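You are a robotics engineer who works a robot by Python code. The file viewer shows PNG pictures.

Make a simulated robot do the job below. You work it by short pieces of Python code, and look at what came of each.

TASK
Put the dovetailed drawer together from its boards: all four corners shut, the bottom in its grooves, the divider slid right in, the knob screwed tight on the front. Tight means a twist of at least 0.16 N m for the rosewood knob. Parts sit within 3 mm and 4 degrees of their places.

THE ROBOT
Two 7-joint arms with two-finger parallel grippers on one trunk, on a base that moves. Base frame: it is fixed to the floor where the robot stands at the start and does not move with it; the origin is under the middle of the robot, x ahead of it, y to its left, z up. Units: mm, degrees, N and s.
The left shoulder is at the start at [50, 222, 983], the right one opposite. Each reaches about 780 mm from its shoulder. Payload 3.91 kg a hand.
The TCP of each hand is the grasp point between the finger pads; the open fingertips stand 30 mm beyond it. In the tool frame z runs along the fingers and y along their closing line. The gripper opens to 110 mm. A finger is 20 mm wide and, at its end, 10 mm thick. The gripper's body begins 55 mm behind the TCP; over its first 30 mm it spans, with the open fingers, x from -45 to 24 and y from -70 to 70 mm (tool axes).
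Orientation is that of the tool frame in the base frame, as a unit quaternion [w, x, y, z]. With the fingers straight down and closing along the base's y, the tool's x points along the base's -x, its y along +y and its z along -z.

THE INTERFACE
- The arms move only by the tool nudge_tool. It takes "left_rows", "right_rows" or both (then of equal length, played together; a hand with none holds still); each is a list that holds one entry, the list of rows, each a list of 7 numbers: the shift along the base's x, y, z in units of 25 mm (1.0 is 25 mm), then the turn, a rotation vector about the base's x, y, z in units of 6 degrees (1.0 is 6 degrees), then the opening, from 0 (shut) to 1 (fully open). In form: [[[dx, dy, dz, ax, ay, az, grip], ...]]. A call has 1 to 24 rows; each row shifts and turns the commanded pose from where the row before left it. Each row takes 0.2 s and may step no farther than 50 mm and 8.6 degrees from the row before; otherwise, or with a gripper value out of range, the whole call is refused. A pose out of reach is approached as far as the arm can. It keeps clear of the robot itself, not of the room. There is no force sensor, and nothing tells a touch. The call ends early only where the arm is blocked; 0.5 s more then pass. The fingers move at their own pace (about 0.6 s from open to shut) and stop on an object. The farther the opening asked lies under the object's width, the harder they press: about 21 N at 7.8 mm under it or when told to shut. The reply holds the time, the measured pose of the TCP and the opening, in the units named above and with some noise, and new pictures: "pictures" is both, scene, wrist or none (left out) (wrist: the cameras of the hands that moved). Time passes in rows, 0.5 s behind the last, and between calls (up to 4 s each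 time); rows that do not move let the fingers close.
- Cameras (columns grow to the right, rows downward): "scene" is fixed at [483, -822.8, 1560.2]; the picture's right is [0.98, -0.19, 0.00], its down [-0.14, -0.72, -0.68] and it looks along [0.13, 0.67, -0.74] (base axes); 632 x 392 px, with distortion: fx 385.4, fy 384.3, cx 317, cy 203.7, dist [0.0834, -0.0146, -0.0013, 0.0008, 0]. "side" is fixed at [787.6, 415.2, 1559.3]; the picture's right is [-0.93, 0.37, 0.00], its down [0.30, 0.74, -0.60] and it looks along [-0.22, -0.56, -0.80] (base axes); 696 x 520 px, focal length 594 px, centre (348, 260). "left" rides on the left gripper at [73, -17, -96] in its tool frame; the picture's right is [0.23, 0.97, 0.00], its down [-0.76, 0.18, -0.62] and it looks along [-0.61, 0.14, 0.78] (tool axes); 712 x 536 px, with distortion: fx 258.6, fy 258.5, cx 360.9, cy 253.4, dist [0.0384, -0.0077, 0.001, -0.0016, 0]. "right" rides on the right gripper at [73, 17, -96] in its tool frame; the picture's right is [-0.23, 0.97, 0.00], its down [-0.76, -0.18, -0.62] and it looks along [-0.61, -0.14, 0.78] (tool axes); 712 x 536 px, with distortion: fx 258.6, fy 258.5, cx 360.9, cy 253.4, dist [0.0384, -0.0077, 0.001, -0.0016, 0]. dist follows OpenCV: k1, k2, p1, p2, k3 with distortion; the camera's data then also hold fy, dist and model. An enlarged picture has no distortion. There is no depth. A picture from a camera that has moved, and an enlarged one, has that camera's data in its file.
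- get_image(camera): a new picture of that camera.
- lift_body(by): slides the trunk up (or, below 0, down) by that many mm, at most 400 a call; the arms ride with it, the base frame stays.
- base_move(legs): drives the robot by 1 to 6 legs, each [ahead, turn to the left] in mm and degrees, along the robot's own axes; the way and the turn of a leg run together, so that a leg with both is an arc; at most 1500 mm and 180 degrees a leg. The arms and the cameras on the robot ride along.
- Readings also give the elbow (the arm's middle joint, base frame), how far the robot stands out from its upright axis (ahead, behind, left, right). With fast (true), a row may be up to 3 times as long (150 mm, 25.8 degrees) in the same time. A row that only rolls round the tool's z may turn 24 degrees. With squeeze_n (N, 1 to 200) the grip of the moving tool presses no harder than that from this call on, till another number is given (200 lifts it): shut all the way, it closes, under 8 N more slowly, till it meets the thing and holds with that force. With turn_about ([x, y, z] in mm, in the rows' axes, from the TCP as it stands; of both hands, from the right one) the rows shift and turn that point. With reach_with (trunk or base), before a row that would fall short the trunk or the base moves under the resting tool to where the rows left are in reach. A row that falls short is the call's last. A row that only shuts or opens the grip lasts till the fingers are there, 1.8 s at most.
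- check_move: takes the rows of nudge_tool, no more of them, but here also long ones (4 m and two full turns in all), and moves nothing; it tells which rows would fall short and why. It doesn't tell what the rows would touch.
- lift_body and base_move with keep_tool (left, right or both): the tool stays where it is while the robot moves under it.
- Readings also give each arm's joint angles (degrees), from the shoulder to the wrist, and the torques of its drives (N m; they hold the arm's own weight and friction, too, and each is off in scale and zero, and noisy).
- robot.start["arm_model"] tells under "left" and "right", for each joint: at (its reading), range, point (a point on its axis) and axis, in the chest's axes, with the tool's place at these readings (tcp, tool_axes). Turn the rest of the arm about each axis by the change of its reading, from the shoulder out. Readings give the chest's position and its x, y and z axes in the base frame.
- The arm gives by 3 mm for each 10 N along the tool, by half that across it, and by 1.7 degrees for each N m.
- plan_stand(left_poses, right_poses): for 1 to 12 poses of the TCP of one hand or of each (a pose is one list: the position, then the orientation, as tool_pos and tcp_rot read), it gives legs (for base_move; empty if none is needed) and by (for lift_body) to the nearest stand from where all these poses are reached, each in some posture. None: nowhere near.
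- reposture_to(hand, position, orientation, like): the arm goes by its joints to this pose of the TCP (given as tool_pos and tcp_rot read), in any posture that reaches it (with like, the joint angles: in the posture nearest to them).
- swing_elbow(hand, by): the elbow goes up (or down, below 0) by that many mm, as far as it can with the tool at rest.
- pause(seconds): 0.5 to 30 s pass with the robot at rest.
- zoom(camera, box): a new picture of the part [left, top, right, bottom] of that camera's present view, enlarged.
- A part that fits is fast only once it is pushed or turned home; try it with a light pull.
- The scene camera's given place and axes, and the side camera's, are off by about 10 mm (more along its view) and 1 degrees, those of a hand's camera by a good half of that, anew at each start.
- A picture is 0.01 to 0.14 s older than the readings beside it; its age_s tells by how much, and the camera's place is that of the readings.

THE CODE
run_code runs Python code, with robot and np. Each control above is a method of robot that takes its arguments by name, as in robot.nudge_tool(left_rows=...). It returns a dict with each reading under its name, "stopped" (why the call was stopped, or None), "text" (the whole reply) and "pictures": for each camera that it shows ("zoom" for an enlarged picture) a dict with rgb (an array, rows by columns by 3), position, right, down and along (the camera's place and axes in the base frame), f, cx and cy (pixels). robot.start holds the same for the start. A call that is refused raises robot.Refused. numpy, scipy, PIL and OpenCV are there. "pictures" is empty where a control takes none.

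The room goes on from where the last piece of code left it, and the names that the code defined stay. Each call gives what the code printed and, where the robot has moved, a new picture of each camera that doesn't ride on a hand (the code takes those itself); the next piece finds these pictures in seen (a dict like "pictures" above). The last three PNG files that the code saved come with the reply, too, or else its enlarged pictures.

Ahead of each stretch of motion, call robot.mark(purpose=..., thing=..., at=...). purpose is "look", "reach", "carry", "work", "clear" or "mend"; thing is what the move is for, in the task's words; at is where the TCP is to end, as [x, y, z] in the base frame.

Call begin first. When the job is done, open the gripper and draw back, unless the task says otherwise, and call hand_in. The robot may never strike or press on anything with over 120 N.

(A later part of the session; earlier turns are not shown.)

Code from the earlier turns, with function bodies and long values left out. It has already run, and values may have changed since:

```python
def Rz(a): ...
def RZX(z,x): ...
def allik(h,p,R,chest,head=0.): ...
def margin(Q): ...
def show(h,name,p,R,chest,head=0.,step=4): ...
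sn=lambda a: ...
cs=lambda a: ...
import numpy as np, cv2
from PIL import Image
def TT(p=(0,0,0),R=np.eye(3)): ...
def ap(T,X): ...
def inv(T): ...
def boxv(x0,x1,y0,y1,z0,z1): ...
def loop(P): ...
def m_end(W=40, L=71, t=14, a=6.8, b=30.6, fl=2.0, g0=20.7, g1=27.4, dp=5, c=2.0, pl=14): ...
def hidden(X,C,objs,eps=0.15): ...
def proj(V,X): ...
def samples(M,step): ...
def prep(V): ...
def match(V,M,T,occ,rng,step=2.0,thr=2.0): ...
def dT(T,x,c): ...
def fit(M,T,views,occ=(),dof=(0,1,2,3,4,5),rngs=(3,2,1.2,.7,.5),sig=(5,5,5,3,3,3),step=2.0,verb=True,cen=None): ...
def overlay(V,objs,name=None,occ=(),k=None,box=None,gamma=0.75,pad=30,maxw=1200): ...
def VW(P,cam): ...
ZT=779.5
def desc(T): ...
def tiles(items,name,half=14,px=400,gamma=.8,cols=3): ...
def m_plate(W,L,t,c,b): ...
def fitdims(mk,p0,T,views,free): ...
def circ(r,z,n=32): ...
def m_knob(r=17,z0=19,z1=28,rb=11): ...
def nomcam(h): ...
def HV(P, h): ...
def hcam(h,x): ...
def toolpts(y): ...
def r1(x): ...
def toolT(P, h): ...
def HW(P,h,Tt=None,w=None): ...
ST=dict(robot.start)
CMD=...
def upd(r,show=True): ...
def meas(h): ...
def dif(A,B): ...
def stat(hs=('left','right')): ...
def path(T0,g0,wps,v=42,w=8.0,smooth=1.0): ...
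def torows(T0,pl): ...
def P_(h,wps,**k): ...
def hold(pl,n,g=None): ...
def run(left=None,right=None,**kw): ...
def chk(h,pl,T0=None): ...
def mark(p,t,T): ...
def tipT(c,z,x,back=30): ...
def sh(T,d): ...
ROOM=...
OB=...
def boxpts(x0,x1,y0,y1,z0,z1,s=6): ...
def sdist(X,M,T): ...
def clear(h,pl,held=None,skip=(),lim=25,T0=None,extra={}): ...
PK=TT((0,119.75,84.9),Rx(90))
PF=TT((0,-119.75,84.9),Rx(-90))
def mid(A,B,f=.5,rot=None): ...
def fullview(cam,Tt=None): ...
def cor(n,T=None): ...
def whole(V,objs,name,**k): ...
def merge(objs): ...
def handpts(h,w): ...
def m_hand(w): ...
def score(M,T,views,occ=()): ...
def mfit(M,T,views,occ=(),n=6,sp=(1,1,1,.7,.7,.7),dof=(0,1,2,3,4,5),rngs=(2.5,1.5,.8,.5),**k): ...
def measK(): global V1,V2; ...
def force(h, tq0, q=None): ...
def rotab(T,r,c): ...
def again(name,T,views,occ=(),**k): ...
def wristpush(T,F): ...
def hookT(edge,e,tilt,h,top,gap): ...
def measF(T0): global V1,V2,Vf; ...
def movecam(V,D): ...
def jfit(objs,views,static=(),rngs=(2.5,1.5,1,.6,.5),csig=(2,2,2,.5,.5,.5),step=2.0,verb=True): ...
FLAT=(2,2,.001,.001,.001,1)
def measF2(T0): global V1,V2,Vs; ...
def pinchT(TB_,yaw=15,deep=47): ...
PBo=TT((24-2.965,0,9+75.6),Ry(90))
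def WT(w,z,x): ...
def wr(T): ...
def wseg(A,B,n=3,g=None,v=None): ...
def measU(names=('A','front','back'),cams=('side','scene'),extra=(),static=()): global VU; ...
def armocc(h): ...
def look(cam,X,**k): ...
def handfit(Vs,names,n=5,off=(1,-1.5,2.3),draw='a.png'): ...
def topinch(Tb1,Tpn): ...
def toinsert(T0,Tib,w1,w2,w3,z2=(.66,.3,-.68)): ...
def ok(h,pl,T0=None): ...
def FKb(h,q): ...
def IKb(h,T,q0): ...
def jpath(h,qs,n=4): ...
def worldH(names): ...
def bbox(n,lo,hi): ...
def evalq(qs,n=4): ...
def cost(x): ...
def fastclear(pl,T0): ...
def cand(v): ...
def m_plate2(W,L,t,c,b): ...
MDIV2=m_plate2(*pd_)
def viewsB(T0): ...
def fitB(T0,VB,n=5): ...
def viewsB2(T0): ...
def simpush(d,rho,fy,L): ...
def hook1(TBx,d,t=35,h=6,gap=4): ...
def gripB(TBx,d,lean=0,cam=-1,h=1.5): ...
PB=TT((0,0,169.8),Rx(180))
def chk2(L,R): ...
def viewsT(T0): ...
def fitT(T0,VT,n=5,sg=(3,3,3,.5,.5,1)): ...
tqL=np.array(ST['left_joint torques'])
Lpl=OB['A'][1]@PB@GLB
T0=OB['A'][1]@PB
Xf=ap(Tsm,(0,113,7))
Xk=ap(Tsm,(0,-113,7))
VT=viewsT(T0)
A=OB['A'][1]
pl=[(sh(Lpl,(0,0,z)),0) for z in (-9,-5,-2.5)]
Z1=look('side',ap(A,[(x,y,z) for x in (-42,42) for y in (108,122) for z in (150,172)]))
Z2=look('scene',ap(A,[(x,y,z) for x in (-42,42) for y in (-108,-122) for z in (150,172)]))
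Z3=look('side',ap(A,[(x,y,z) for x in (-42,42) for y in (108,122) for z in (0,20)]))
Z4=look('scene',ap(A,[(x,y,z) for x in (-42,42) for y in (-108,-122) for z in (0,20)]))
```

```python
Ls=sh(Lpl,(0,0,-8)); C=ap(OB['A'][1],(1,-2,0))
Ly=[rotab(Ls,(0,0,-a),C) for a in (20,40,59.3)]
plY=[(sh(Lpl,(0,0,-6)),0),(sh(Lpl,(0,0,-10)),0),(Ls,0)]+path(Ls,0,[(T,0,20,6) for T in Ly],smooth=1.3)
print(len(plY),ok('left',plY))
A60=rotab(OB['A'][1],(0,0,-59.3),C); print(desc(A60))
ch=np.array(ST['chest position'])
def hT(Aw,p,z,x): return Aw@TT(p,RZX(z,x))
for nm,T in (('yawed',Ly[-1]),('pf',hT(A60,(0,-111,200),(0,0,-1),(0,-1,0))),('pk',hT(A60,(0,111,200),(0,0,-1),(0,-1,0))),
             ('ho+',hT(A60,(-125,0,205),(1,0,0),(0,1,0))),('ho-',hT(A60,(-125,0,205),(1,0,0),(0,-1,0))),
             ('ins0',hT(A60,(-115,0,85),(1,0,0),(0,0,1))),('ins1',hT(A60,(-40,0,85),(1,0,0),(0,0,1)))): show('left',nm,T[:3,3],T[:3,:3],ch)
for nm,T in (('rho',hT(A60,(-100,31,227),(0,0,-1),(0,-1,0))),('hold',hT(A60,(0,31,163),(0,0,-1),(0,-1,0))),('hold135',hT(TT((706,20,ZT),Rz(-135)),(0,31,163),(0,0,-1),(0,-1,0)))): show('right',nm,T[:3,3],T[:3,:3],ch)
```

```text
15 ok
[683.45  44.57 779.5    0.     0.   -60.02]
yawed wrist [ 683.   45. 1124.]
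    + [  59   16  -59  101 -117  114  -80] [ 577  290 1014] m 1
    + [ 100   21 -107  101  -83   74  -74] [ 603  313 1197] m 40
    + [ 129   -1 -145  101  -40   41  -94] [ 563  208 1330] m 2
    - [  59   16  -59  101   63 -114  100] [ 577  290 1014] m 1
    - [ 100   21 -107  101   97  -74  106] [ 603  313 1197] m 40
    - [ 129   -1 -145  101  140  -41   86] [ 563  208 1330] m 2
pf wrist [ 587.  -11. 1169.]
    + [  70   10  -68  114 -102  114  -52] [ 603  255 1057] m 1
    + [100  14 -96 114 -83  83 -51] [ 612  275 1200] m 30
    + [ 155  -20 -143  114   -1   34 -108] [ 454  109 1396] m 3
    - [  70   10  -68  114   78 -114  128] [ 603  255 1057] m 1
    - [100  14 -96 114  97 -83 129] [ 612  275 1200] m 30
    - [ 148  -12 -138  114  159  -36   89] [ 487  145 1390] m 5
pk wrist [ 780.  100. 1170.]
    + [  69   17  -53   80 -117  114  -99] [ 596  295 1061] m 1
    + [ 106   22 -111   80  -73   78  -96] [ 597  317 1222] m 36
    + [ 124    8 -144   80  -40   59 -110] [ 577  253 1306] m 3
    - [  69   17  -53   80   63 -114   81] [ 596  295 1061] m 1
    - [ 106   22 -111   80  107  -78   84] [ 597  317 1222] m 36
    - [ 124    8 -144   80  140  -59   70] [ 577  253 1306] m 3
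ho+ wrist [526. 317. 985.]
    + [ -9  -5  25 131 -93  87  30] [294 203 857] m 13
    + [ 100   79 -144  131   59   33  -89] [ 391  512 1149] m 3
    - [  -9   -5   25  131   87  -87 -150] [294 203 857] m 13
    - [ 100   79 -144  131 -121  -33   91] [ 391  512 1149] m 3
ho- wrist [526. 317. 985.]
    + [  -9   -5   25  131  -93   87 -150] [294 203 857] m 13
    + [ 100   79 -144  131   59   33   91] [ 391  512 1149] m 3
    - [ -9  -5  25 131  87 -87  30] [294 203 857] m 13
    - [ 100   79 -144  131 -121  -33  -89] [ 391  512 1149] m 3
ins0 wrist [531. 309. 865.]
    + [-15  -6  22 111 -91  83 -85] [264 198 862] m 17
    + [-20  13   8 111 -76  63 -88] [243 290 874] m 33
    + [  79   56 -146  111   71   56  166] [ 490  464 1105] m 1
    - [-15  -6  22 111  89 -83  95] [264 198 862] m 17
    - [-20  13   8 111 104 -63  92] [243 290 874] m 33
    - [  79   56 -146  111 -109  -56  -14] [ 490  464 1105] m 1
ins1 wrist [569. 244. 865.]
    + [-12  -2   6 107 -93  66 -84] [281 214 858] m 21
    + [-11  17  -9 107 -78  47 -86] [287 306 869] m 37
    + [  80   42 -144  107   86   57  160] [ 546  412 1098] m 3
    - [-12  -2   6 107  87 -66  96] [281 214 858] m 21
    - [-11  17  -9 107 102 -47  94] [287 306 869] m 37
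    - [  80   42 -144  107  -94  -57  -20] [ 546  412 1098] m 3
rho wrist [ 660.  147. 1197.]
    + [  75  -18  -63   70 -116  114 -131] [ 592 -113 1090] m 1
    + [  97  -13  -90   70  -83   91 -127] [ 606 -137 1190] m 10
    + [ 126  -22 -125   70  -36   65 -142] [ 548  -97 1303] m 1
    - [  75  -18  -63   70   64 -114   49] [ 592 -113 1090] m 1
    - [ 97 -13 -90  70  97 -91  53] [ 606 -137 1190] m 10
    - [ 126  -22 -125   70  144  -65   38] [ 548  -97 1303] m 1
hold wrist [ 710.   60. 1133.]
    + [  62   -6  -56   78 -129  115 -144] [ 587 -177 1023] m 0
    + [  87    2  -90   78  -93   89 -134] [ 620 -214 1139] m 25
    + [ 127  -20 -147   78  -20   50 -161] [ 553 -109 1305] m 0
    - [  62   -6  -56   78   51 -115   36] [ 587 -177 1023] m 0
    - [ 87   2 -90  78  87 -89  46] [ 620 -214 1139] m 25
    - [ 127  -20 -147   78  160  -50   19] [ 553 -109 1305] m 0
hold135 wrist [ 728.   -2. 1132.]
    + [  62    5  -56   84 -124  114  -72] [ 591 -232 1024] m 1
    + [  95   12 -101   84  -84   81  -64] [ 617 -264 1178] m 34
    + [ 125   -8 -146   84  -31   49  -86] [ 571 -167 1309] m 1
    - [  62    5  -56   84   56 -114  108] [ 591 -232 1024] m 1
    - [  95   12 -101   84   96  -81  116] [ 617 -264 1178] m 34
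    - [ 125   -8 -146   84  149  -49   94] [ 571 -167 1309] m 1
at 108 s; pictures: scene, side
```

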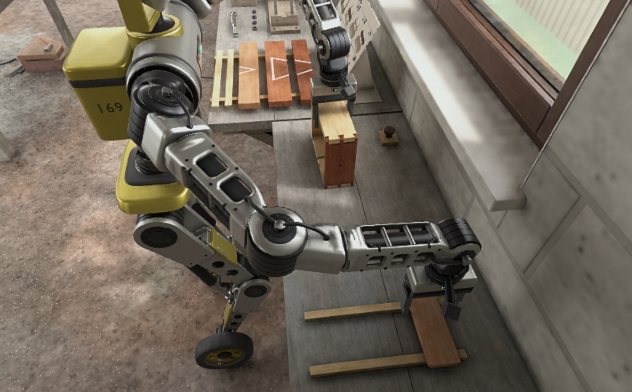

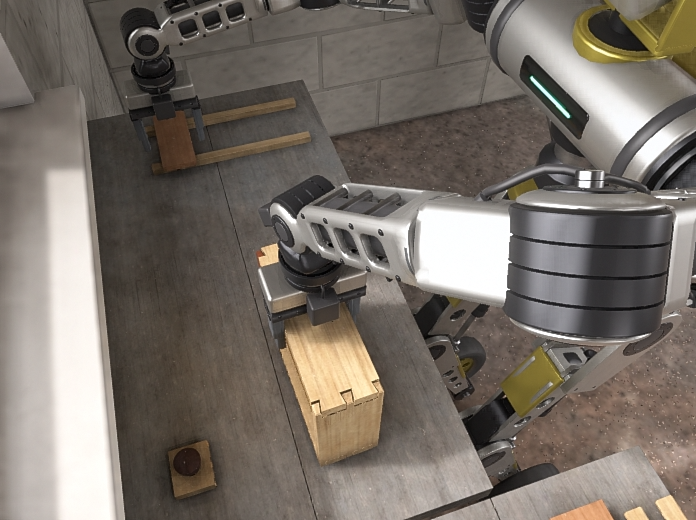

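```python
def show2(h,name,T,zs=(900,950,1000,1050,1100,1200),fams=(0,1),chest=None):
    o=allik(h,T[:3,3],T[:3,:3],np.array(ST['chest position']) if chest is None else chest)
    if o is None: print(name,'UNREACH'); return
    Q,el,W=o; print(name,'wrist',W.round())
    okm=(margin(np.c_[Q[0,0][:,:4],np.zeros((len(el),3))])>3)
    idx=np.where(okm)[0]; seen_=set()
    for z in zs:
        c=idx[np.abs(el[idx,2]-z)<25]
        if len(c)==0: continue
        k=c[np.argmin(np.abs(el[c,2]-z)-0.05*el[c,1]*(1 if h=='left' else -1))]
        print('    el',el[k].round().astype(int),Q[0,0,k,:4].round().astype(int),*[Q[0,j,k,4:].round().astype(int) for j in fams])
for C_,psi,pit in (((690,-40),-45,0),((690,-40),-60,0),((690,-40),-60,15),((690,-40),-90,0),((690,-40),-90,15)):
    Aw=TT((*C_,ZT),Rz(psi)); z=(cs(pit),0,-sn(pit))
    show2('left',f'{C_} {psi} p{pit} ins0',hT(Aw,(-112,0,85),z,(0,0,1)))
    show2('left','   ins1',hT(Aw,(-38,0,85),z,(0,0,1)))
for C_,psi in (((690,-40),-135),((700,-40),-150),((700,-60),-165),((700,-60),-180)):
    Aw=TT((*C_,ZT),Rz(psi)); show2('left',f'{C_} {psi} knob',hT(Aw,(0,-160,85),(0,1,0),(0,0,1)))
```

```text
(690, -40) -45 p0 ins0 wrist [476. 174. 864.]
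    el [271 373 901] [-15  33 -37 119] [ 18   3 177] [-162   -3   -3]
    el [380 432 950] [ 14  48 -74 119] [ 92  30 119] [-88 -30 -61]
    el [469 430 998] [  45   48 -110  119] [101  50 122] [-79 -50 -58]
    el [ 557  376 1053] [  71   34 -142  119] [111  74 129] [-69 -74 -51]
   ins1 wrist [529. 121. 864.]
    el [377 365 897] [ 10  32 -59 110] [104  15 101] [-76 -15 -79]
    el [468 389 954] [ 36  38 -91 110] [107  38 115] [-73 -38 -65]
    el [ 529  375 1003] [  56   34 -114  110] [113  53 123] [-67 -53 -57]
    el [ 578  336 1051] [  71   25 -134  110] [120  68 131] [-60 -68 -49]
    el [ 599  302 1078] [  78   18 -144  110] [125  77 137] [-55 -77 -43]
(690, -40) -60 p0 ins0 wrist [539. 222. 864.]
    el [300 379 901] [ -9  34 -28 112] [-58  25 -98] [122 -25  82]
    el [363 434 948] [  8  49 -54 112] [   6   15 -152] [-174  -15   28]
    el [ 438  453 1004] [ 38  55 -91 112] [ 63  28 161] [-117  -28  -19]
    el [ 501  438 1052] [  63   50 -123  112] [ 81  44 152] [-99 -44 -28]
    el [ 546  407 1086] [  77   41 -142  112] [ 91  57 151] [-89 -57 -29]
   ins1 wrist [576. 157. 864.]
    el [386 371 903] [ 11  33 -51 105] [ -38   11 -113] [142 -11  67]
    el [442 400 946] [ 29  40 -74 105] [ 55  14 165] [-125  -14  -15]
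    el [499 403 995] [  49   41 -100  105] [ 82  29 149] [-98 -29 -31]
    el [ 551  380 1046] [  67   35 -124  105] [ 95  45 148] [-85 -45 -32]
    el [ 592  335 1092] [  80   25 -143  105] [105  61 151] [-75 -61 -29]
(690, -40) -60 p15 ins0 wrist [542. 216. 914.]
    el [302 376 898] [ -9  33 -25 121] [-106   33  -50] [ 74 -33 130]
    el [362 438 952] [  7  49 -48 121] [-112   12  -32] [ 68 -12 148]
    el [410 459 995] [ 27  56 -72 121] [153   4  71] [ -27   -4 -109]
    el [ 472  459 1053] [  58   56 -108  121] [107  20 127] [-73 -20 -53]
    el [ 520  438 1097] [  78   49 -132  121] [106  33 136] [-74 -33 -44]
   ins1 wrist [579. 152. 914.]
    el [390 369 903] [ 12  32 -47 113] [-126   22  -24] [ 54 -22 156]
    el [444 404 951] [ 29  41 -69 113] [-161   11   23] [  19  -11 -157]
    el [489 413 997] [ 47  44 -90 113] [144  14  88] [-36 -14 -92]
    el [ 532  405 1045] [  64   41 -111  113] [125  24 118] [-55 -24 -62]
    el [ 576  370 1103] [  82   33 -133  113] [120  38 136] [-60 -38 -44]
(690, -40) -90 p0 ins0 wrist [690. 262. 864.]
    el [418 351 902] [ 17  28 -28  82] [-57  70 -94] [123 -70  86]
    el [450 398 949] [ 29  39 -53  82] [ -33   59 -107] [147 -59  73]
    el [484 417 996] [ 45  44 -79  82] [ -10   54 -122] [170 -54  58]
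    el [ 530  411 1053] [  66   43 -112   82] [  20   55 -141] [-160  -55   39]
    el [ 572  377 1102] [  82   34 -141   82] [  46   64 -157] [-134  -64   23]
   ins1 wrist [690. 188. 864.]
    el [442 330 902] [ 22  24 -40  82] [-55  58 -95] [125 -58  85]
    el [482 370 949] [ 36  33 -65  82] [ -28   48 -110] [152 -48  70]
    el [520 381 996] [ 51  36 -89  82] [  -1   44 -128] [179 -44  52]
    el [ 564  366 1053] [  70   32 -118   82] [  32   49 -149] [-148  -49   31]
    el [ 598  324 1102] [  83   22 -143   82] [  58   60 -163] [-122  -60   17]
(690, -40) -90 p15 ins0 wrist [690. 256. 914.]
    el [417 349 901] [ 17  27 -23  91] [-77  72 -78] [103 -72 102]
    el [446 404 952] [ 28  41 -47  91] [-57  56 -86] [123 -56  94]
    el [471 426 995] [ 41  47 -67  91] [-40  47 -96] [140 -47  84]
    el [ 508  432 1051] [ 62  49 -97  91] [ -12   41 -114] [168 -41  66]
    el [ 537  420 1095] [  77   45 -120   91] [  12   41 -132] [-168  -41   48]
   ins1 wrist [690. 182. 914.]
    el [442 329 902] [ 22  23 -36  91] [-80  60 -74] [100 -60 106]
    el [481 377 954] [ 36  35 -60  91] [-58  44 -82] [122 -44  98]
    el [511 392 997] [ 49  39 -79  91] [-37  36 -94] [143 -36  86]
    el [ 547  390 1053] [  67   38 -105   91] [  -3   31 -119] [177 -31  61]
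    el [ 574  372 1096] [  80   33 -124   91] [  27   33 -141] [-153  -33   39]
(690, -40) -135 knob wrist [443. 207. 864.]
    el [165 275 906] [-36  11 -10 123] [-80  31 -98] [100 -31  82]
    el [298 441 953] [-11  50 -51 123] [ 67  20 135] [-113  -20  -45]
    el [407 462 997] [ 29  57 -98 123] [ 89  45 125] [-91 -45 -55]
    el [ 525  414 1048] [  67   42 -143  123] [102  73 128] [-78 -73 -52]
(700, -40) -150 knob wrist [525. 263. 864.]
    el [255 361 898] [-19  29 -12 113] [-64  39 -95] [116 -39  85]
    el [315 441 951] [ -7  50 -36 113] [ -18   22 -130] [162 -22  50]
    el [374 471 997] [ 16  60 -66 113] [  32   24 -173] [-148  -24    7]
    el [ 454  470 1053] [  56   60 -115  113] [ 66  40 162] [-114  -40  -18]
    el [ 505  448 1086] [  74   52 -140  113] [ 79  53 156] [-101  -53  -24]
(700, -60) -165 knob wrist [609. 278. 864.]
    el [343 383 903] [  1  34 -23  99] [-55  51 -96] [125 -51  84]
    el [378 430 947] [ 11  47 -43  99] [ -31   41 -111] [149 -41  69]
    el [424 455 997] [ 31  55 -72  99] [   0   37 -135] [-180  -37   45]
    el [ 476  456 1049] [  58   55 -107   99] [  32   41 -159] [-148  -41   21]
    el [ 536  424 1103] [  81   45 -141   99] [  59   54 -176] [-121  -54    4]
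(700, -60) -180 knob wrist [700. 290. 864.]
    el [419 345 899] [ 17  26 -21  78] [-60  77 -94] [120 -77  86]
    el [448 401 951] [ 29  40 -50  78] [ -33   64 -107] [147 -64  73]
    el [479 421 996] [ 44  46 -76  78] [ -12   59 -120] [168 -59  60]
    el [ 522  419 1052] [  65   45 -110   78] [  16   60 -138] [-164  -60   42]
    el [ 564  389 1099] [  81   36 -139   78] [  41   67 -153] [-139  -67   27]
at 108 s; pictures: none, as the robot has not moved
```

```python
A0=OB['A'][1].copy(); C=ap(A0,(1,-2,0)); dv=-A0[:3,1]*85
def mv(T,s,a): return rotab(sh(T,dv*s),(0,0,-a),C+dv*s)
plY=[(sh(Lpl,(0,0,-6)),0),(sh(Lpl,(0,0,-10)),0),(Ls,0)]+path(Ls,0,[(mv(Ls,.8,0),0,16,6),(mv(Ls,1,15),0,16,6),(mv(Ls,1,50),0,16,6.5),(mv(Ls,1,89.3),0,16,6.5)],smooth=1.3)
print(len(plY),ok('left',plY))
A90=mv(A0,1,89.3); print(desc(A90))
mark('work','drawer',plY[-1][0])
run(left=plY); stat(('left',)); print(force('left',tqL))
PL={'A':TT(),'front':PF,'back':PK,'B':PB,'bottom':PBo}
def setD(Aw):
    for n,P in PL.items(): OB[n][1]=Aw@P
setD(A90)
def boxD(): return ap(OB['A'][1],[(x,y,z) for x in (-42,42) for y in (-122,122) for z in (0,172)])
VD=[look(c,boxD()) for c in ('side','scene')]
for V,n in zip(VD,'ab'): whole(V,[OB[k] for k in ('A','front','back','B')],n+'.png',occ=V['occ']+[OB['bottom']])
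```

```text
24 ok
[683.15 -41.29 779.5    0.    -0.   -90.02]
t 112.8 chest [272.8, 0.8, 1151.4] [272.8, -2.4, 0.1]
left [682.4, -42.4, 935.4] meas-cmd [ 0.57 -0.31  1.24  0.16  0.1   1.01] w 79.7 
   q [106.3, 2.7, -114.5, 88.1, -70.9, 67.7, -102.1] el [612.1, 218.6, 1228.2] 
   tq [10.79, -0.04, 3.83, -1.25, -0.23, -0.01, -0.5]
[-7.84  4.62 -0.54 -0.82 -1.48 -0.37]
at 113 s; pictures: scene, side, a.png, b.png
```

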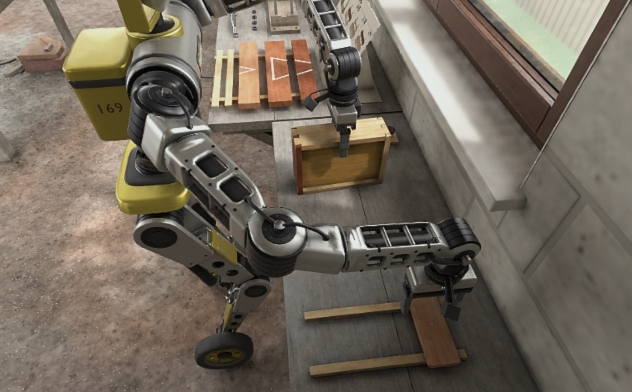

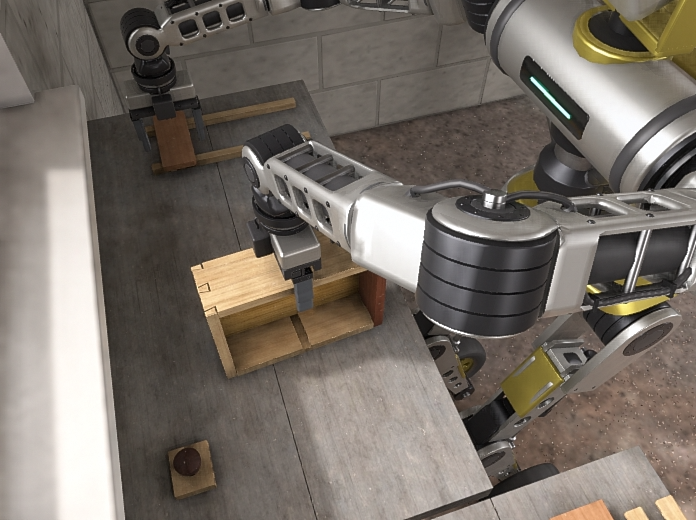

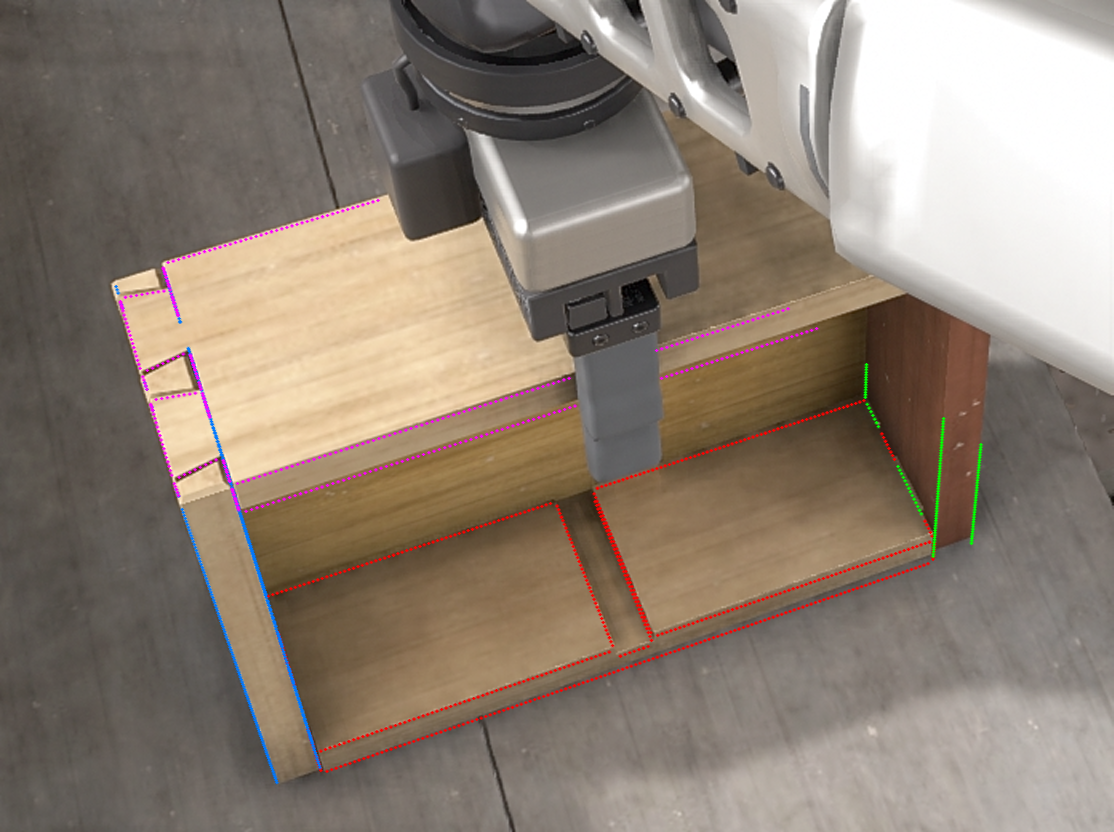

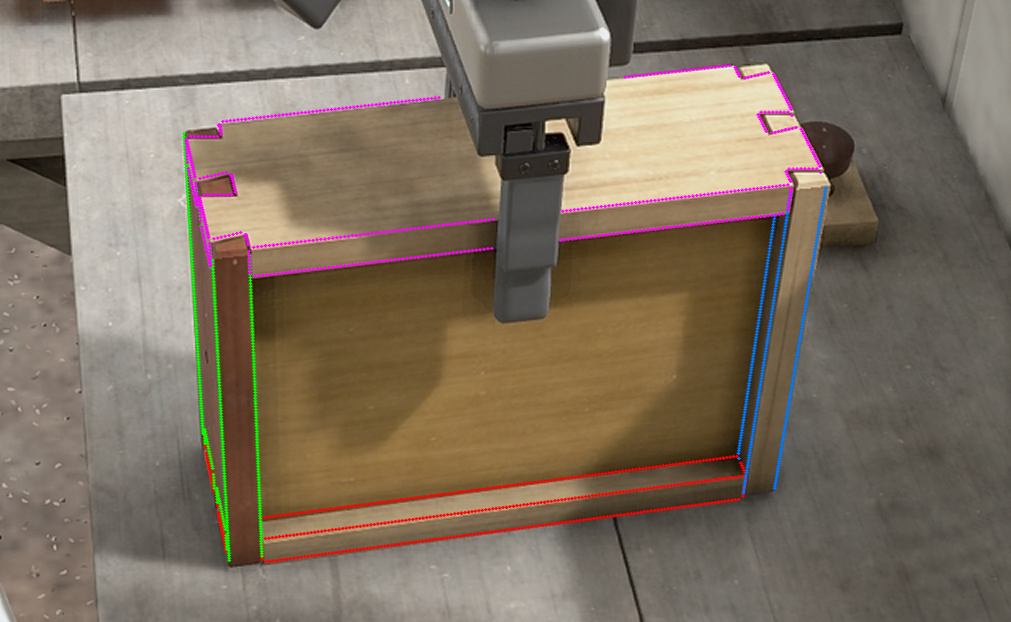

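```python
def measD(extra=(),cams=('side','scene'),names=('A','front','back','B'),static=('bottom',),verb=True):
    global VD
    A=OB['A'][1]; VD=[]
    for c in cams:
        for s in (-1,1): VD.append(look(c,ap(A,[(x,y*s,z) for x in (-42,42) for y in (-10,122) for z in (0,172)])))
    VV=VD+list(extra)
    Mall=merge([[OB[n][0],PL[n]] for n in names])
    A1=mfit(Mall,A,VD,occ=[OB[n] for n in static],dof=(0,1,5),n=4)
    Dd=A1@inv(A)
    for n in set(names)|set(static): OB[n][1]=Dd@OB[n][1]
    Ts,Vs,sc=jfit([[OB[n][0],OB[n][1],FLAT if n=='A' else (.7,.7,.7,.4,.4,.4)] for n in names],VV,static=[OB[n] for n in static],rngs=(1.5,1,.6,.5),verb=False)
    for n,T in zip(names,Ts): OB[n][1]=T
    A=OB['A'][1]; OB['bottom'][1]=A@PBo
    if verb:
        print('A',desc(A),'score',round(sc))
        for n in names[1:]: print('  ',n,dif(inv(A)@OB[n][1],PL[n]))
    return Vs
measD()
VR=look('right',cor('div')); 
OB['div'][0]=MDIV2
Tw=handfit([VR],['div'])
```

```text
mfit [0.45, 0.45, 0.45, 0.45] d [-0.09 -1.39  0.    0.    0.    0.38] 2nd [-0.01 -0.    0.   -0.    0.    0.  ]
A [682.92 -42.67 779.5    0.    -0.   -89.36] score 2845
   front [-0.26 -0.28  0.62 -0.36  0.09 -0.13]
   back [ 1.55  0.54  0.19 -0.26  0.7  -0.18]
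   B [-0.01  0.46  0.37 -0.13 -0.1  -0.25]
handfit [0.53, 0.53, 0.53, 0.53, 0.53] 
 world-cmd [-1.71  0.98  1.56 -0.06 -0.05  0.26] world-pic [-0.49 -2.82  3.37  0.28 -0.01  0.12] world-meas [-1.25 -1.88  1.66  0.27 -0.06  0.06]
at 113 s; pictures: a.png
```

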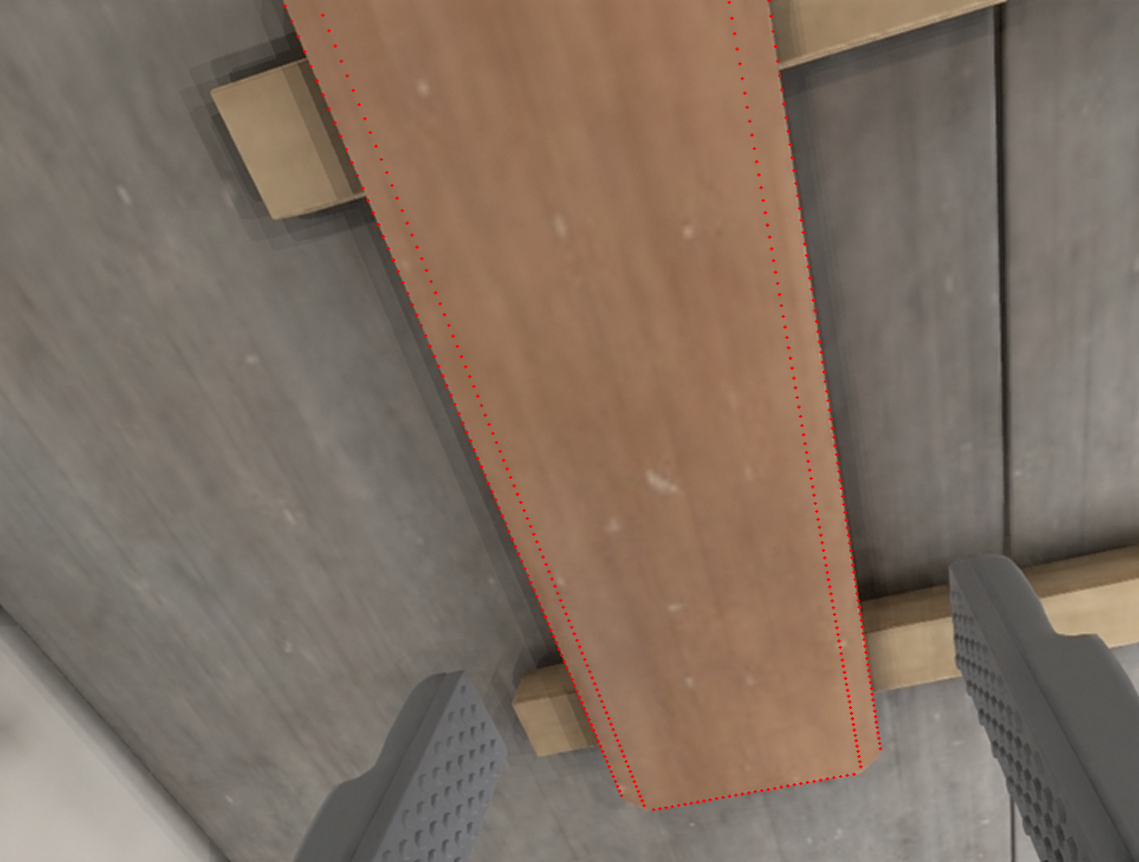

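```python
A=OB['A'][1]; Tl0=CMD['left'].copy()
zc=ZT+169.8+30-2.1
def pressT(Y,dz): 
    T=hT(A,(0,Y,0),(0,0,-1),(0,-1,0)); T[2,3]=zc+dz; return T
print(dif(pressT(0,0),Tl0))
seg1=[(sh(Tl0,(0,0,1.5)),100)]+path(sh(Tl0,(0,0,1.5)),100,[(sh(Tl0,(0,0,58)),100,28),(pressT(-60,18),55,40),(pressT(-111,14),28,30),(pressT(-111,2),28,10)],smooth=.7)
pr1=[(pressT(-111,z),28) for z in (-4,-10,-15,-18)]
seg2=[(pressT(-111,-6),28)]+path(pressT(-111,-6),28,[(pressT(-111,12),28,14),(pressT(-70,20),28,40),(pressT(70,20),28,45),(pressT(111,13),28,30),(pressT(111,2),28,10)],smooth=.7)
pr2=[(pressT(111,z),28) for z in (-4,-10,-15,-18)]
print(len(seg1),len(seg2),ok('left',seg1+pr1+seg2+pr2)); clear('left',seg1,lim=15); clear('left',seg2[2:],T0=seg2[1][0],lim=15)
Gd=gripB(OB['div'][1],31,0,-1,h=-2.0)
plR=path(Tw,86,[(sh(Gd,(0,0,10)),82,12),(Gd,78,8)],smooth=.6)+[(Gd,0)]
clear('right',plR[:-1],T0=Tw,lim=15)
TDh=A@TT((-105,0,205))
GDL=TT((-24,0,6.1),RZX((1,0,0),(0,1,0)))
show2('left','ho',TDh@GDL); show2('left','pk',pressT(111,20)); show2('right','rho',TDh@inv(OB['div'][1])@Gd)
```

```text
[ 1.09 -0.57 43.04  0.38 -0.47  1.54]
9 10 ok
clear left 9 [(('fing', 'B'), (-0.8, 8)), (('fing', 'front'), (5.7, 8)), (('fing', 'bottom'), (9.6, 8))]
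clear left 8 [(('fing', 'B'), (-0.3, 7)), (('fing', 'back'), (3.9, 7)), (('fing', 'front'), (8.1, 0)), (('fing', 'bottom'), (9.6, 7))]
clear right 4 [(('fing', 'stick1'), (6.8, 2)), (('fing', 'div'), (8.7, 3)), (('fing', 'table'), (12.0, 3))]
ho wrist [679. 276. 991.]
    el [417 357 902] [ 16  28 -13 103] [-65  72  23] [ 115  -72 -157]
    el [429 414 949] [ 23  42 -30 103] [-49  58  13] [ 131  -58 -167]
    el [446 447 997] [ 35  51 -49 103] [-32  50   1] [ 148  -50 -179]
    el [ 468  463 1051] [ 54  57 -74 103] [-12  45 -15] [168 -45 165]
    el [ 493  464 1106] [  77   58 -104  103] [ 11  45 -33] [-169  -45  147]
    el [ 531  434 1182] [ 103   48 -140  103] [ 41  53 -56] [-139  -53  124]
pk wrist [ 794.  -41. 1187.]
    el [ 587  116 1062] [ 68 -19 -27  53] [-159  119 -141] [  21 -119   39]
    el [ 610  162 1097] [ 77  -9 -54  53] [-125  110 -128] [  55 -110   52]
    el [ 614  184 1201] [ 101   -4 -102   53] [ -74   86 -124] [106 -86  56]
rho wrist [ 713.   63. 1203.]
    el [ 594 -150 1048] [ 66 -11 -47  76] [-131  125 -116] [  49 -125   64]
    el [ 615 -189 1101] [ 79  -3 -64  76] [-109  112 -108] [  71 -112   72]
    el [ 617 -210 1201] [100   2 -93  76] [ -80   90 -106] [100 -90  74]
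at 113 s; pictures: scene, side
```

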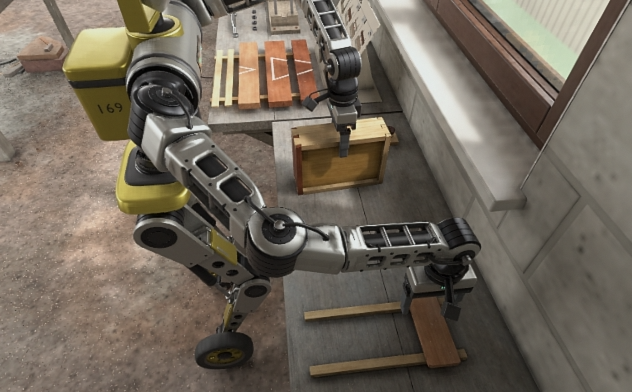

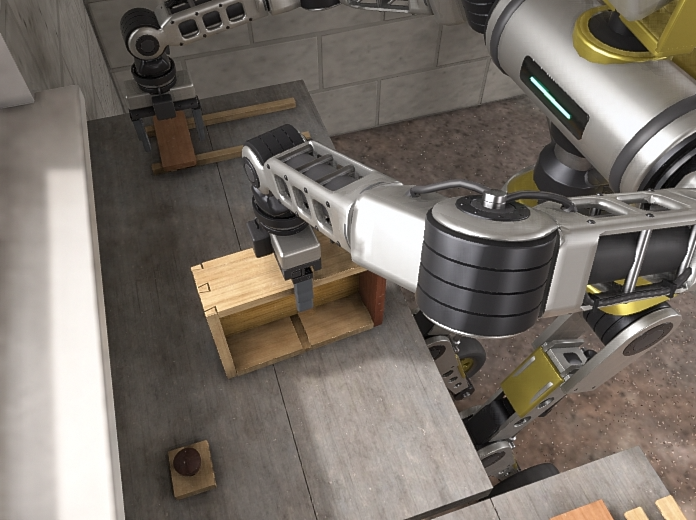

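```python
YP=108
seg1=[(sh(Tl0,(0,0,1.5)),100)]+path(sh(Tl0,(0,0,1.5)),100,[(sh(Tl0,(0,0,60)),100,28),(pressT(-60,20),55,40),(pressT(-YP,15),28,30),(pressT(-YP,3),28,10)],smooth=.7)
pr1=[(pressT(-YP,z),28) for z in (-3,-9,-14,-18)]
mark('work','front corners',pressT(-YP,0))
run(left=seg1+pr1); stat(('left',)); print(force('left',tqL))
```

```text
!! off t: 115.6
left_tool_pos: [574.8, -43.7, 980.0]
left_tcp_rot: [0.003, -0.008, 1.0, 0.0]
left_grip_width: 27.7
left_joint angles: [117.2, 3.0, -109.9, 110.0, -68.6, 65.3, -81.8]
left_joint torques: [-2.53, -4.42, -5.5, 1.21, -0.54, -1.28, 0.05]
left_elbow: [591.0, 219.0, 1283.2]
right_tool_pos: [769.6, -479.2, 848.7]
right_tcp_rot: [-0.002, -0.687, 0.726, -0.005]
right_grip_width: 86.7
right_joint angles: [64.5, 57.3, -69.9, 59.6, 78.9, -81.7, -86.0]
right_joint torques: [12.56, 3.99, 4.67, 1.02, 0.02, -0.04, 0.14]
right_elbow: [488.5, -463.5, 1081.0]
left joints allow a turn about the tool's z of: [90.0, -240.0]
trunk travel left (down, up): [-395.0, 87.0]
robot x, y, heading: [272.8, -2.4, 0.1]
stands out: [555.0, 293.0, 293.0, 578.0]
chest position: [269.8, 0.1, 1153.0]
chest axes: [[1.0, 0.0016, 0.0025], [-0.0016, 1.0, -0.0011], [-0.0025, 0.0011, 1.0]]
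t 115.6 chest [269.8, 0.1, 1153.0] [272.8, -2.4, 0.1]
left [574.8, -43.7, 980.0] meas-cmd [-0.13  0.18 20.8   0.   -0.34  0.28] w 27.7 
   q [117.2, 3.0, -109.9, 110.0, -68.6, 65.3, -81.8] el [591.0, 219.0, 1283.2] 
   tq [-2.53, -4.42, -5.5, 1.21, -0.54, -1.28, 0.05]
[ -2.03  -0.35 -48.87  -1.28  -0.69   0.11]
at 116 s; pictures: scene, side
```

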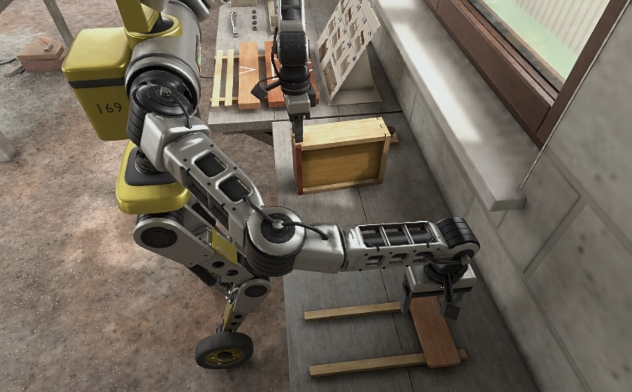

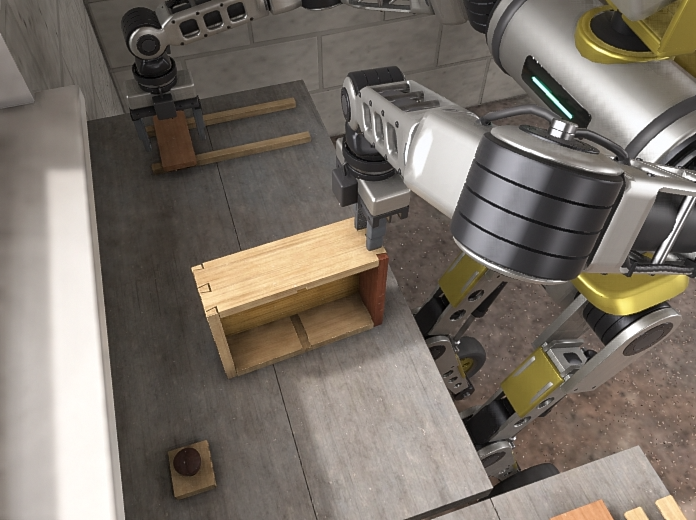

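```python
seg2=[(pressT(-YP,-8),28)]+path(pressT(-YP,-8),28,[(pressT(-YP,14),28,14),(pressT(-70,23),28,40),(pressT(70,23),28,45),(pressT(YP,16),28,30),(pressT(YP,5),28,10)],smooth=.7)
pr2=[(pressT(YP,z),28) for z in (-1,-7,-12,-17)]
print(ok('left',seg2+pr2))
mark('work','back corners',pressT(YP,0))
run(left=seg2+pr2); stat(('left',))
measD()
whole(VD[0],[],'a.png'); whole(VD[1],[],'b.png')
```

```text
ok
!! off t: 118.9
left_tool_pos: [792.5, -40.8, 978.7]
left_tcp_rot: [0.005, -0.008, 1.0, -0.001]
left_grip_width: 27.7
left_joint angles: [102.7, -4.7, -111.7, 54.3, -66.3, 79.3, -124.8]
left_joint torques: [-2.59, -0.95, -4.17, 1.28, -0.13, -0.1, -0.05]
left_elbow: [613.1, 179.9, 1210.5]
right_tool_pos: [767.7, -479.2, 848.2]
right_tcp_rot: [-0.001, -0.687, 0.726, -0.004]
right_grip_width: 86.7
right_joint angles: [64.4, 57.2, -69.9, 59.5, 78.9, -81.5, -86.0]
right_joint torques: [12.67, 4.1, 4.67, 1.13, 0.02, -0.04, 0.13]
right_elbow: [484.7, -461.3, 1083.8]
left joints allow a turn about the tool's z of: [50.0, -310.0]
trunk travel left (down, up): [-395.0, 87.0]
robot x, y, heading: [272.8, -2.5, 0.1]
stands out: [565.0, 293.0, 293.0, 579.0]
chest position: [270.0, -0.2, 1154.7]
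chest axes: [[1.0, 0.0014, 0.0033], [-0.0014, 1.0, -0.0001], [-0.0033, 0.0001, 1.0]]
t 118.9 chest [270.0, -0.2, 1154.7] [272.8, -2.5, 0.1]
left [792.5, -40.8, 978.7] meas-cmd [ 1.59  0.66 18.5  -0.11 -0.57  0.28] w 27.7 
   q [102.7, -4.7, -111.7, 54.3, -66.3, 79.3, -124.8] el [613.1, 179.9, 1210.5] 
   tq [-2.59, -0.95, -4.17, 1.28, -0.13, -0.1, -0.05]
mfit [0.49, 0.49, 0.49, 0.49] d [-0.41  0.18  0.    0.   -0.   -0.08] 2nd [ 0.  0.  0.  0.  0. -0.]
A [682.85 -42.73 779.5   -0.     0.   -89.33] score 2712
   front [-0.28 -0.5   0.63 -0.09  0.03 -0.04]
   back [ 1.84  0.22  0.37 -0.15  0.18 -0.35]
   B [-0.28 -0.2  -0.03 -0.18 -0.18  0.07]
at 119 s; pictures: scene, side, a.png, b.png
```

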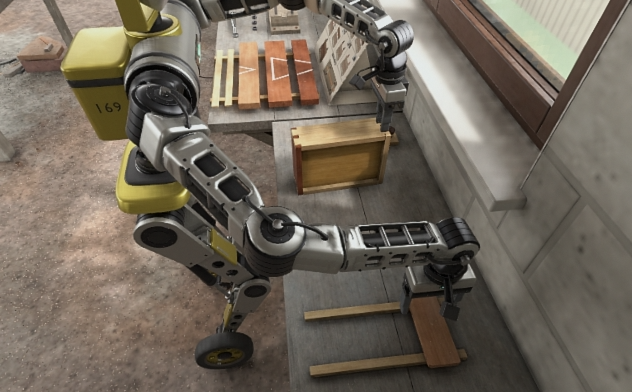

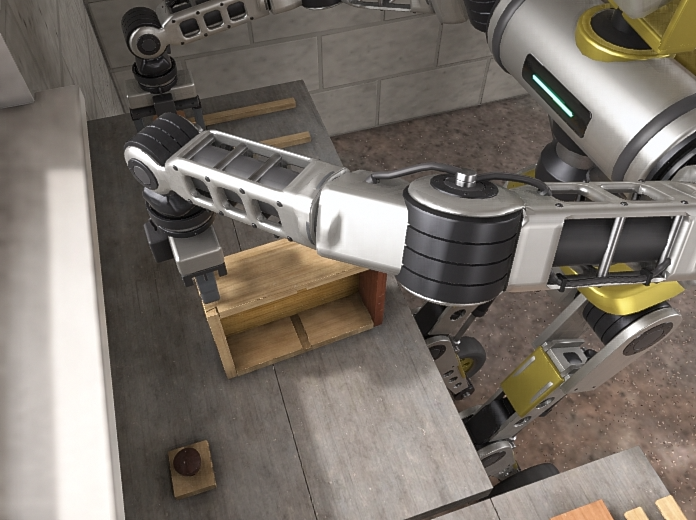

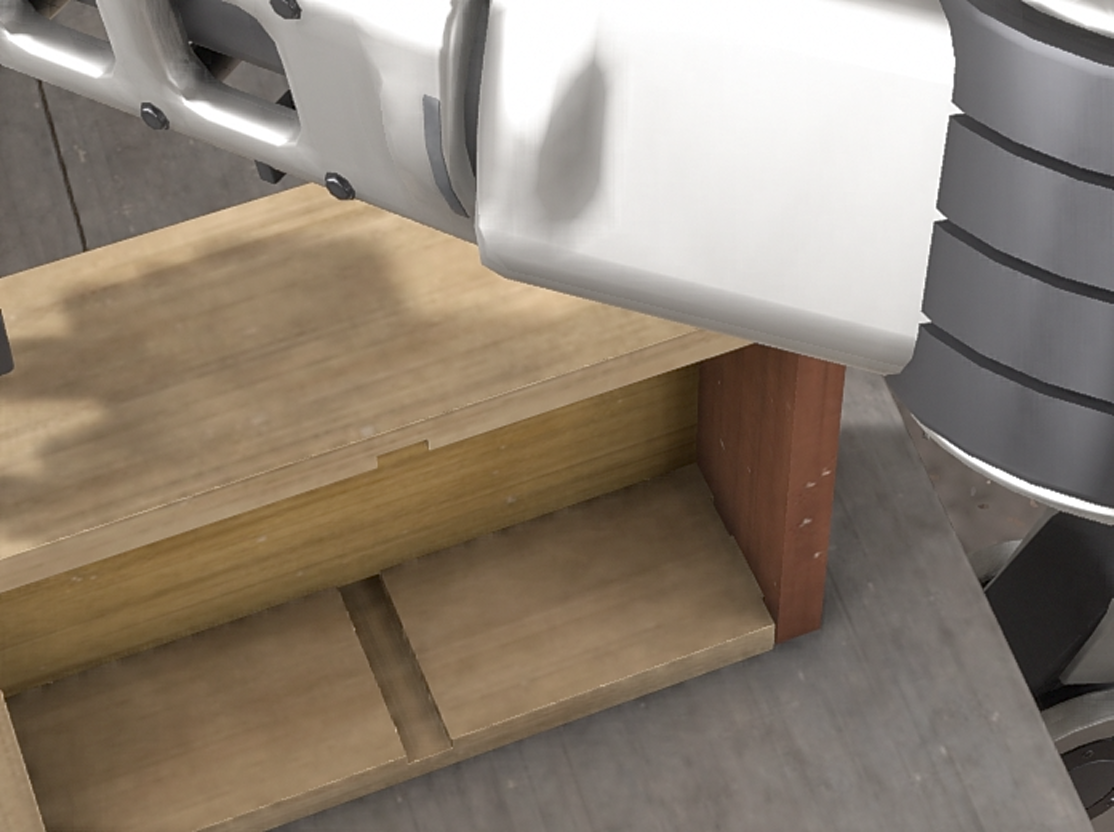

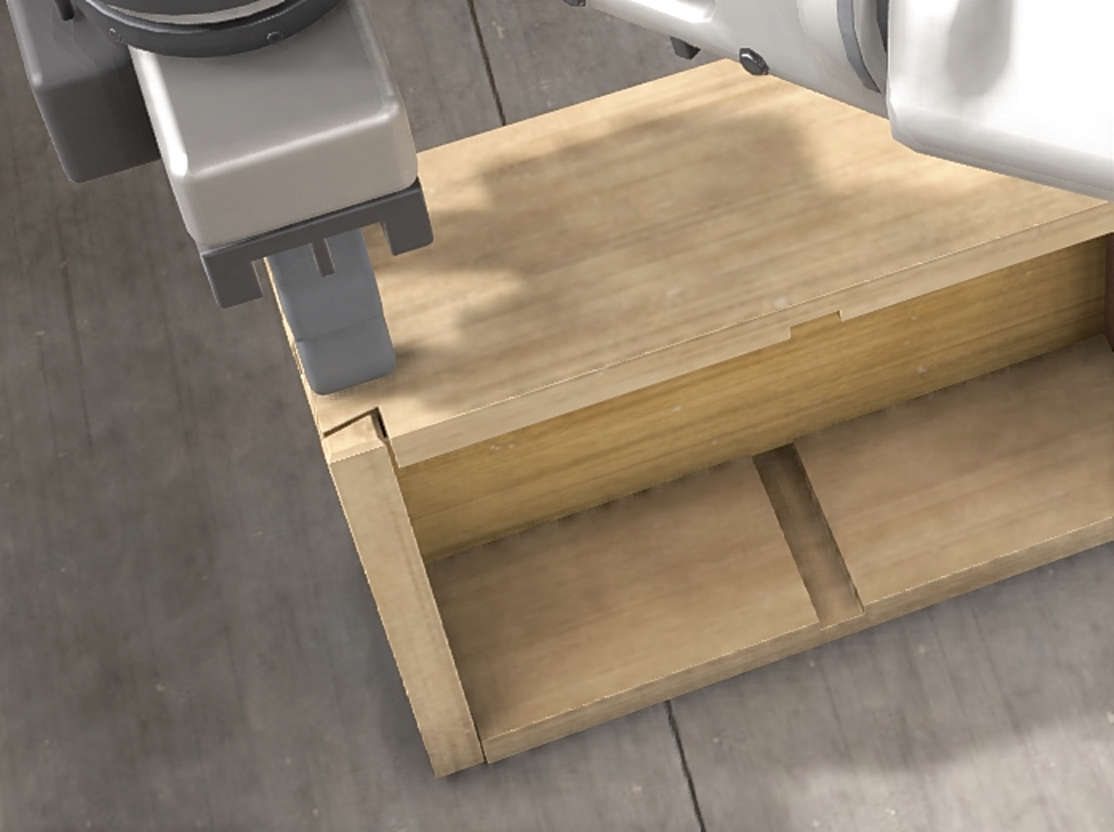

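```python
A=OB['A'][1]; OB['back'][1]=A@sh(PK,(0,.3,0))
TDh=A@TT((-105,0,205))
Lh=TDh@GDL; Lh0=Lh@TT((0,0,-55))
Tup_=pressT(YP,24); 
qa=IKb('left',sh(Tup_,(0,15,8)),np.array(ST['left_joint angles'])); qb=IKb('left',Lh0,np.array([72,57,-95,103,5,48,-28.]))
print(qa.round(),qb.round())
jp=jpath('left',[qa,qb],8)
for T, in jp: print(desc(T)[:3].round(),T[:3,2].round(2),T[:3,0].round(2))
plL=[(pressT(YP,-7),28)]+path(pressT(YP,-7),28,[(Tup_,28,16)]+[(T,38,40,8) for T, in jp[:-1]]+[(Lh0,38,30,8)])
print(len(plL)); clear('left',plL[2:],T0=plL[1][0],lim=30)
GRD=inv(OB['div'][1])@Gd
Rh=TDh@GRD
CMD['right']=Tw.copy()
plR=path(Tw,86,[(sh(Gd,(0,0,10)),82,12),(Gd,78,8)],smooth=.6)
Rm=mid(Gd,Rh,.55); Rm[:3,3]=(730,-200,1035)
plR2=path(Gd,0,[(sh(Gd,(0,2,30)),0,20),(sh(mid(Gd,Rh,.2),(0,0,70)),0,42),(Rm,0,42),(sh(Rh,(0,-50,18)),0,42),(Rh,0,30)])
print(len(plR2)); clear('right',plR2,T0=Gd,held=('div',inv(GRD),60),lim=30)
chk2(plL,[(CMD['right'],86)]*3+plR); print(ok('right',plR+plR2))
```

```text
[ 106.   -2. -110.   57.  -65.   82. -125.] [ 71.  64. -97.  99.   4.  54. -28.]
[769. -12. 983.] [-0.18 -0.19 -0.97] [-0.93 -0.28  0.23]
[747.   2. 968.] [-0.31 -0.37 -0.87] [-0.74 -0.48  0.47]
[727.  17. 962.] [-0.39 -0.55 -0.73] [-0.42 -0.6   0.68]
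[711.  34. 963.] [-0.41 -0.71 -0.57] [-0.03 -0.61  0.79]
[700.  55. 968.] [-0.37 -0.84 -0.4 ] [ 0.36 -0.53  0.77]
[691.  80. 975.] [-0.28 -0.93 -0.24] [ 0.7  -0.37  0.61]
[686. 109. 983.] [-0.15 -0.98 -0.1 ] [ 0.92 -0.17  0.34]
[681. 141. 991.] [ 0.01 -1.    0.  ] [ 1.    0.01 -0.  ]
28
clear left 26 [(('wrist', 'bench2'), (-36.3, 22)), (('fing', 'B'), (-7.0, 7)), (('fing', 'back'), (7.6, 0)), (('fing', 'bottom'), (12.8, 0))]
18
clear right 18 [(('held', 'stick1'), (3.2, 0)), (('held', 'stick2'), (3.2, 0)), (('fing', 'stick1'), (6.4, 0)), (('fing', 'table'), (15.2, 0)), (('held', 'table'), (17.2, 0))]
every row is in reach
row 17: the arm would meet
at 119 s; pictures: scene, side
```

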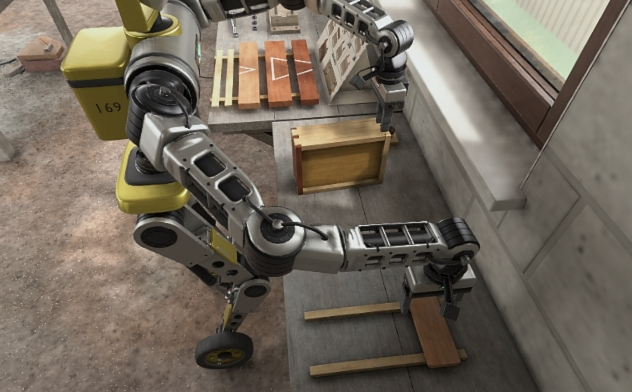

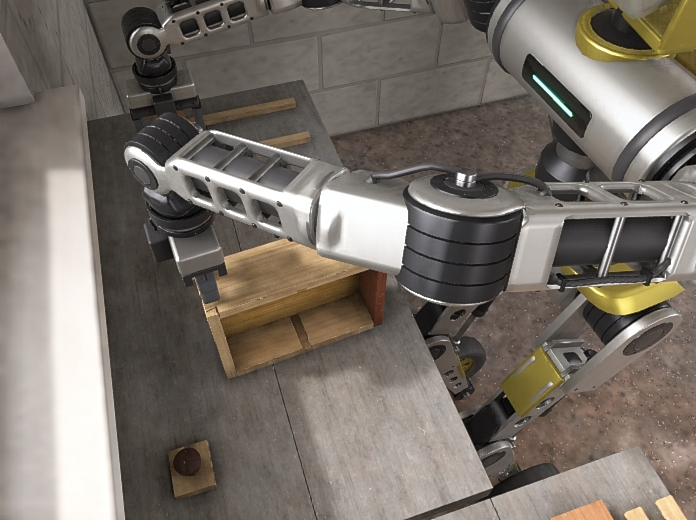

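```python
from scipy.spatial import HalfspaceIntersection
for S in ROOM['bench2'][0]['S']:
    lo=[-S[np.argmin(S[:,j]),3]*-1 for j in range(3)]; hi=[-S[np.argmax(S[:,j]),3] for j in range(3)]
    print(np.round(lo),np.round(hi), ap(ROOM['bench2'][1],[lo,hi]).round())
X=np.array([(x,y,z) for x in (450,980) for y in (250,620) for z in (780,1080)])
V1=look('scene',X); V2=look('side',np.array([(x,y,z) for x in (450,900) for y in (200,400) for z in (780,850)]))
for V,n in ((V1,'a'),(V2,'b')):
    k=1200/V['rgb'].shape[1]; im=cv2.resize(np.ascontiguousarray(V['rgb']),None,fx=k,fy=k)
    for x in range(500,1000,50):
        for y in range(250,650,50):
            u=proj(V,np.array([x,y,ZT]))*k
            cv2.circle(im,(int(u[0]),int(u[1])),2,(255,0,0),-1)
            if x%100==0 and y%100==0: cv2.putText(im,f'{x},{y}',(int(u[0])+3,int(u[1])),0,.4,(255,255,0),1)
    Image.fromarray(im).save(n+'.png')
```

```text
[-210.  908.  734.] [ 446. 2000.  780.] [[ 320.  291.  734.]
 [1040. 1343.  780.]]
[-200.  955.  780.] [ 170. 1250.  822.] [[333. 338. 780.]
 [720. 610. 822.]]
[170. 955. 780.] [ 400. 1300. 1100.] [[ 702.  316.  780.]
 [ 952.  647. 1100.]]
at 119 s; pictures: a.png, b.png
```

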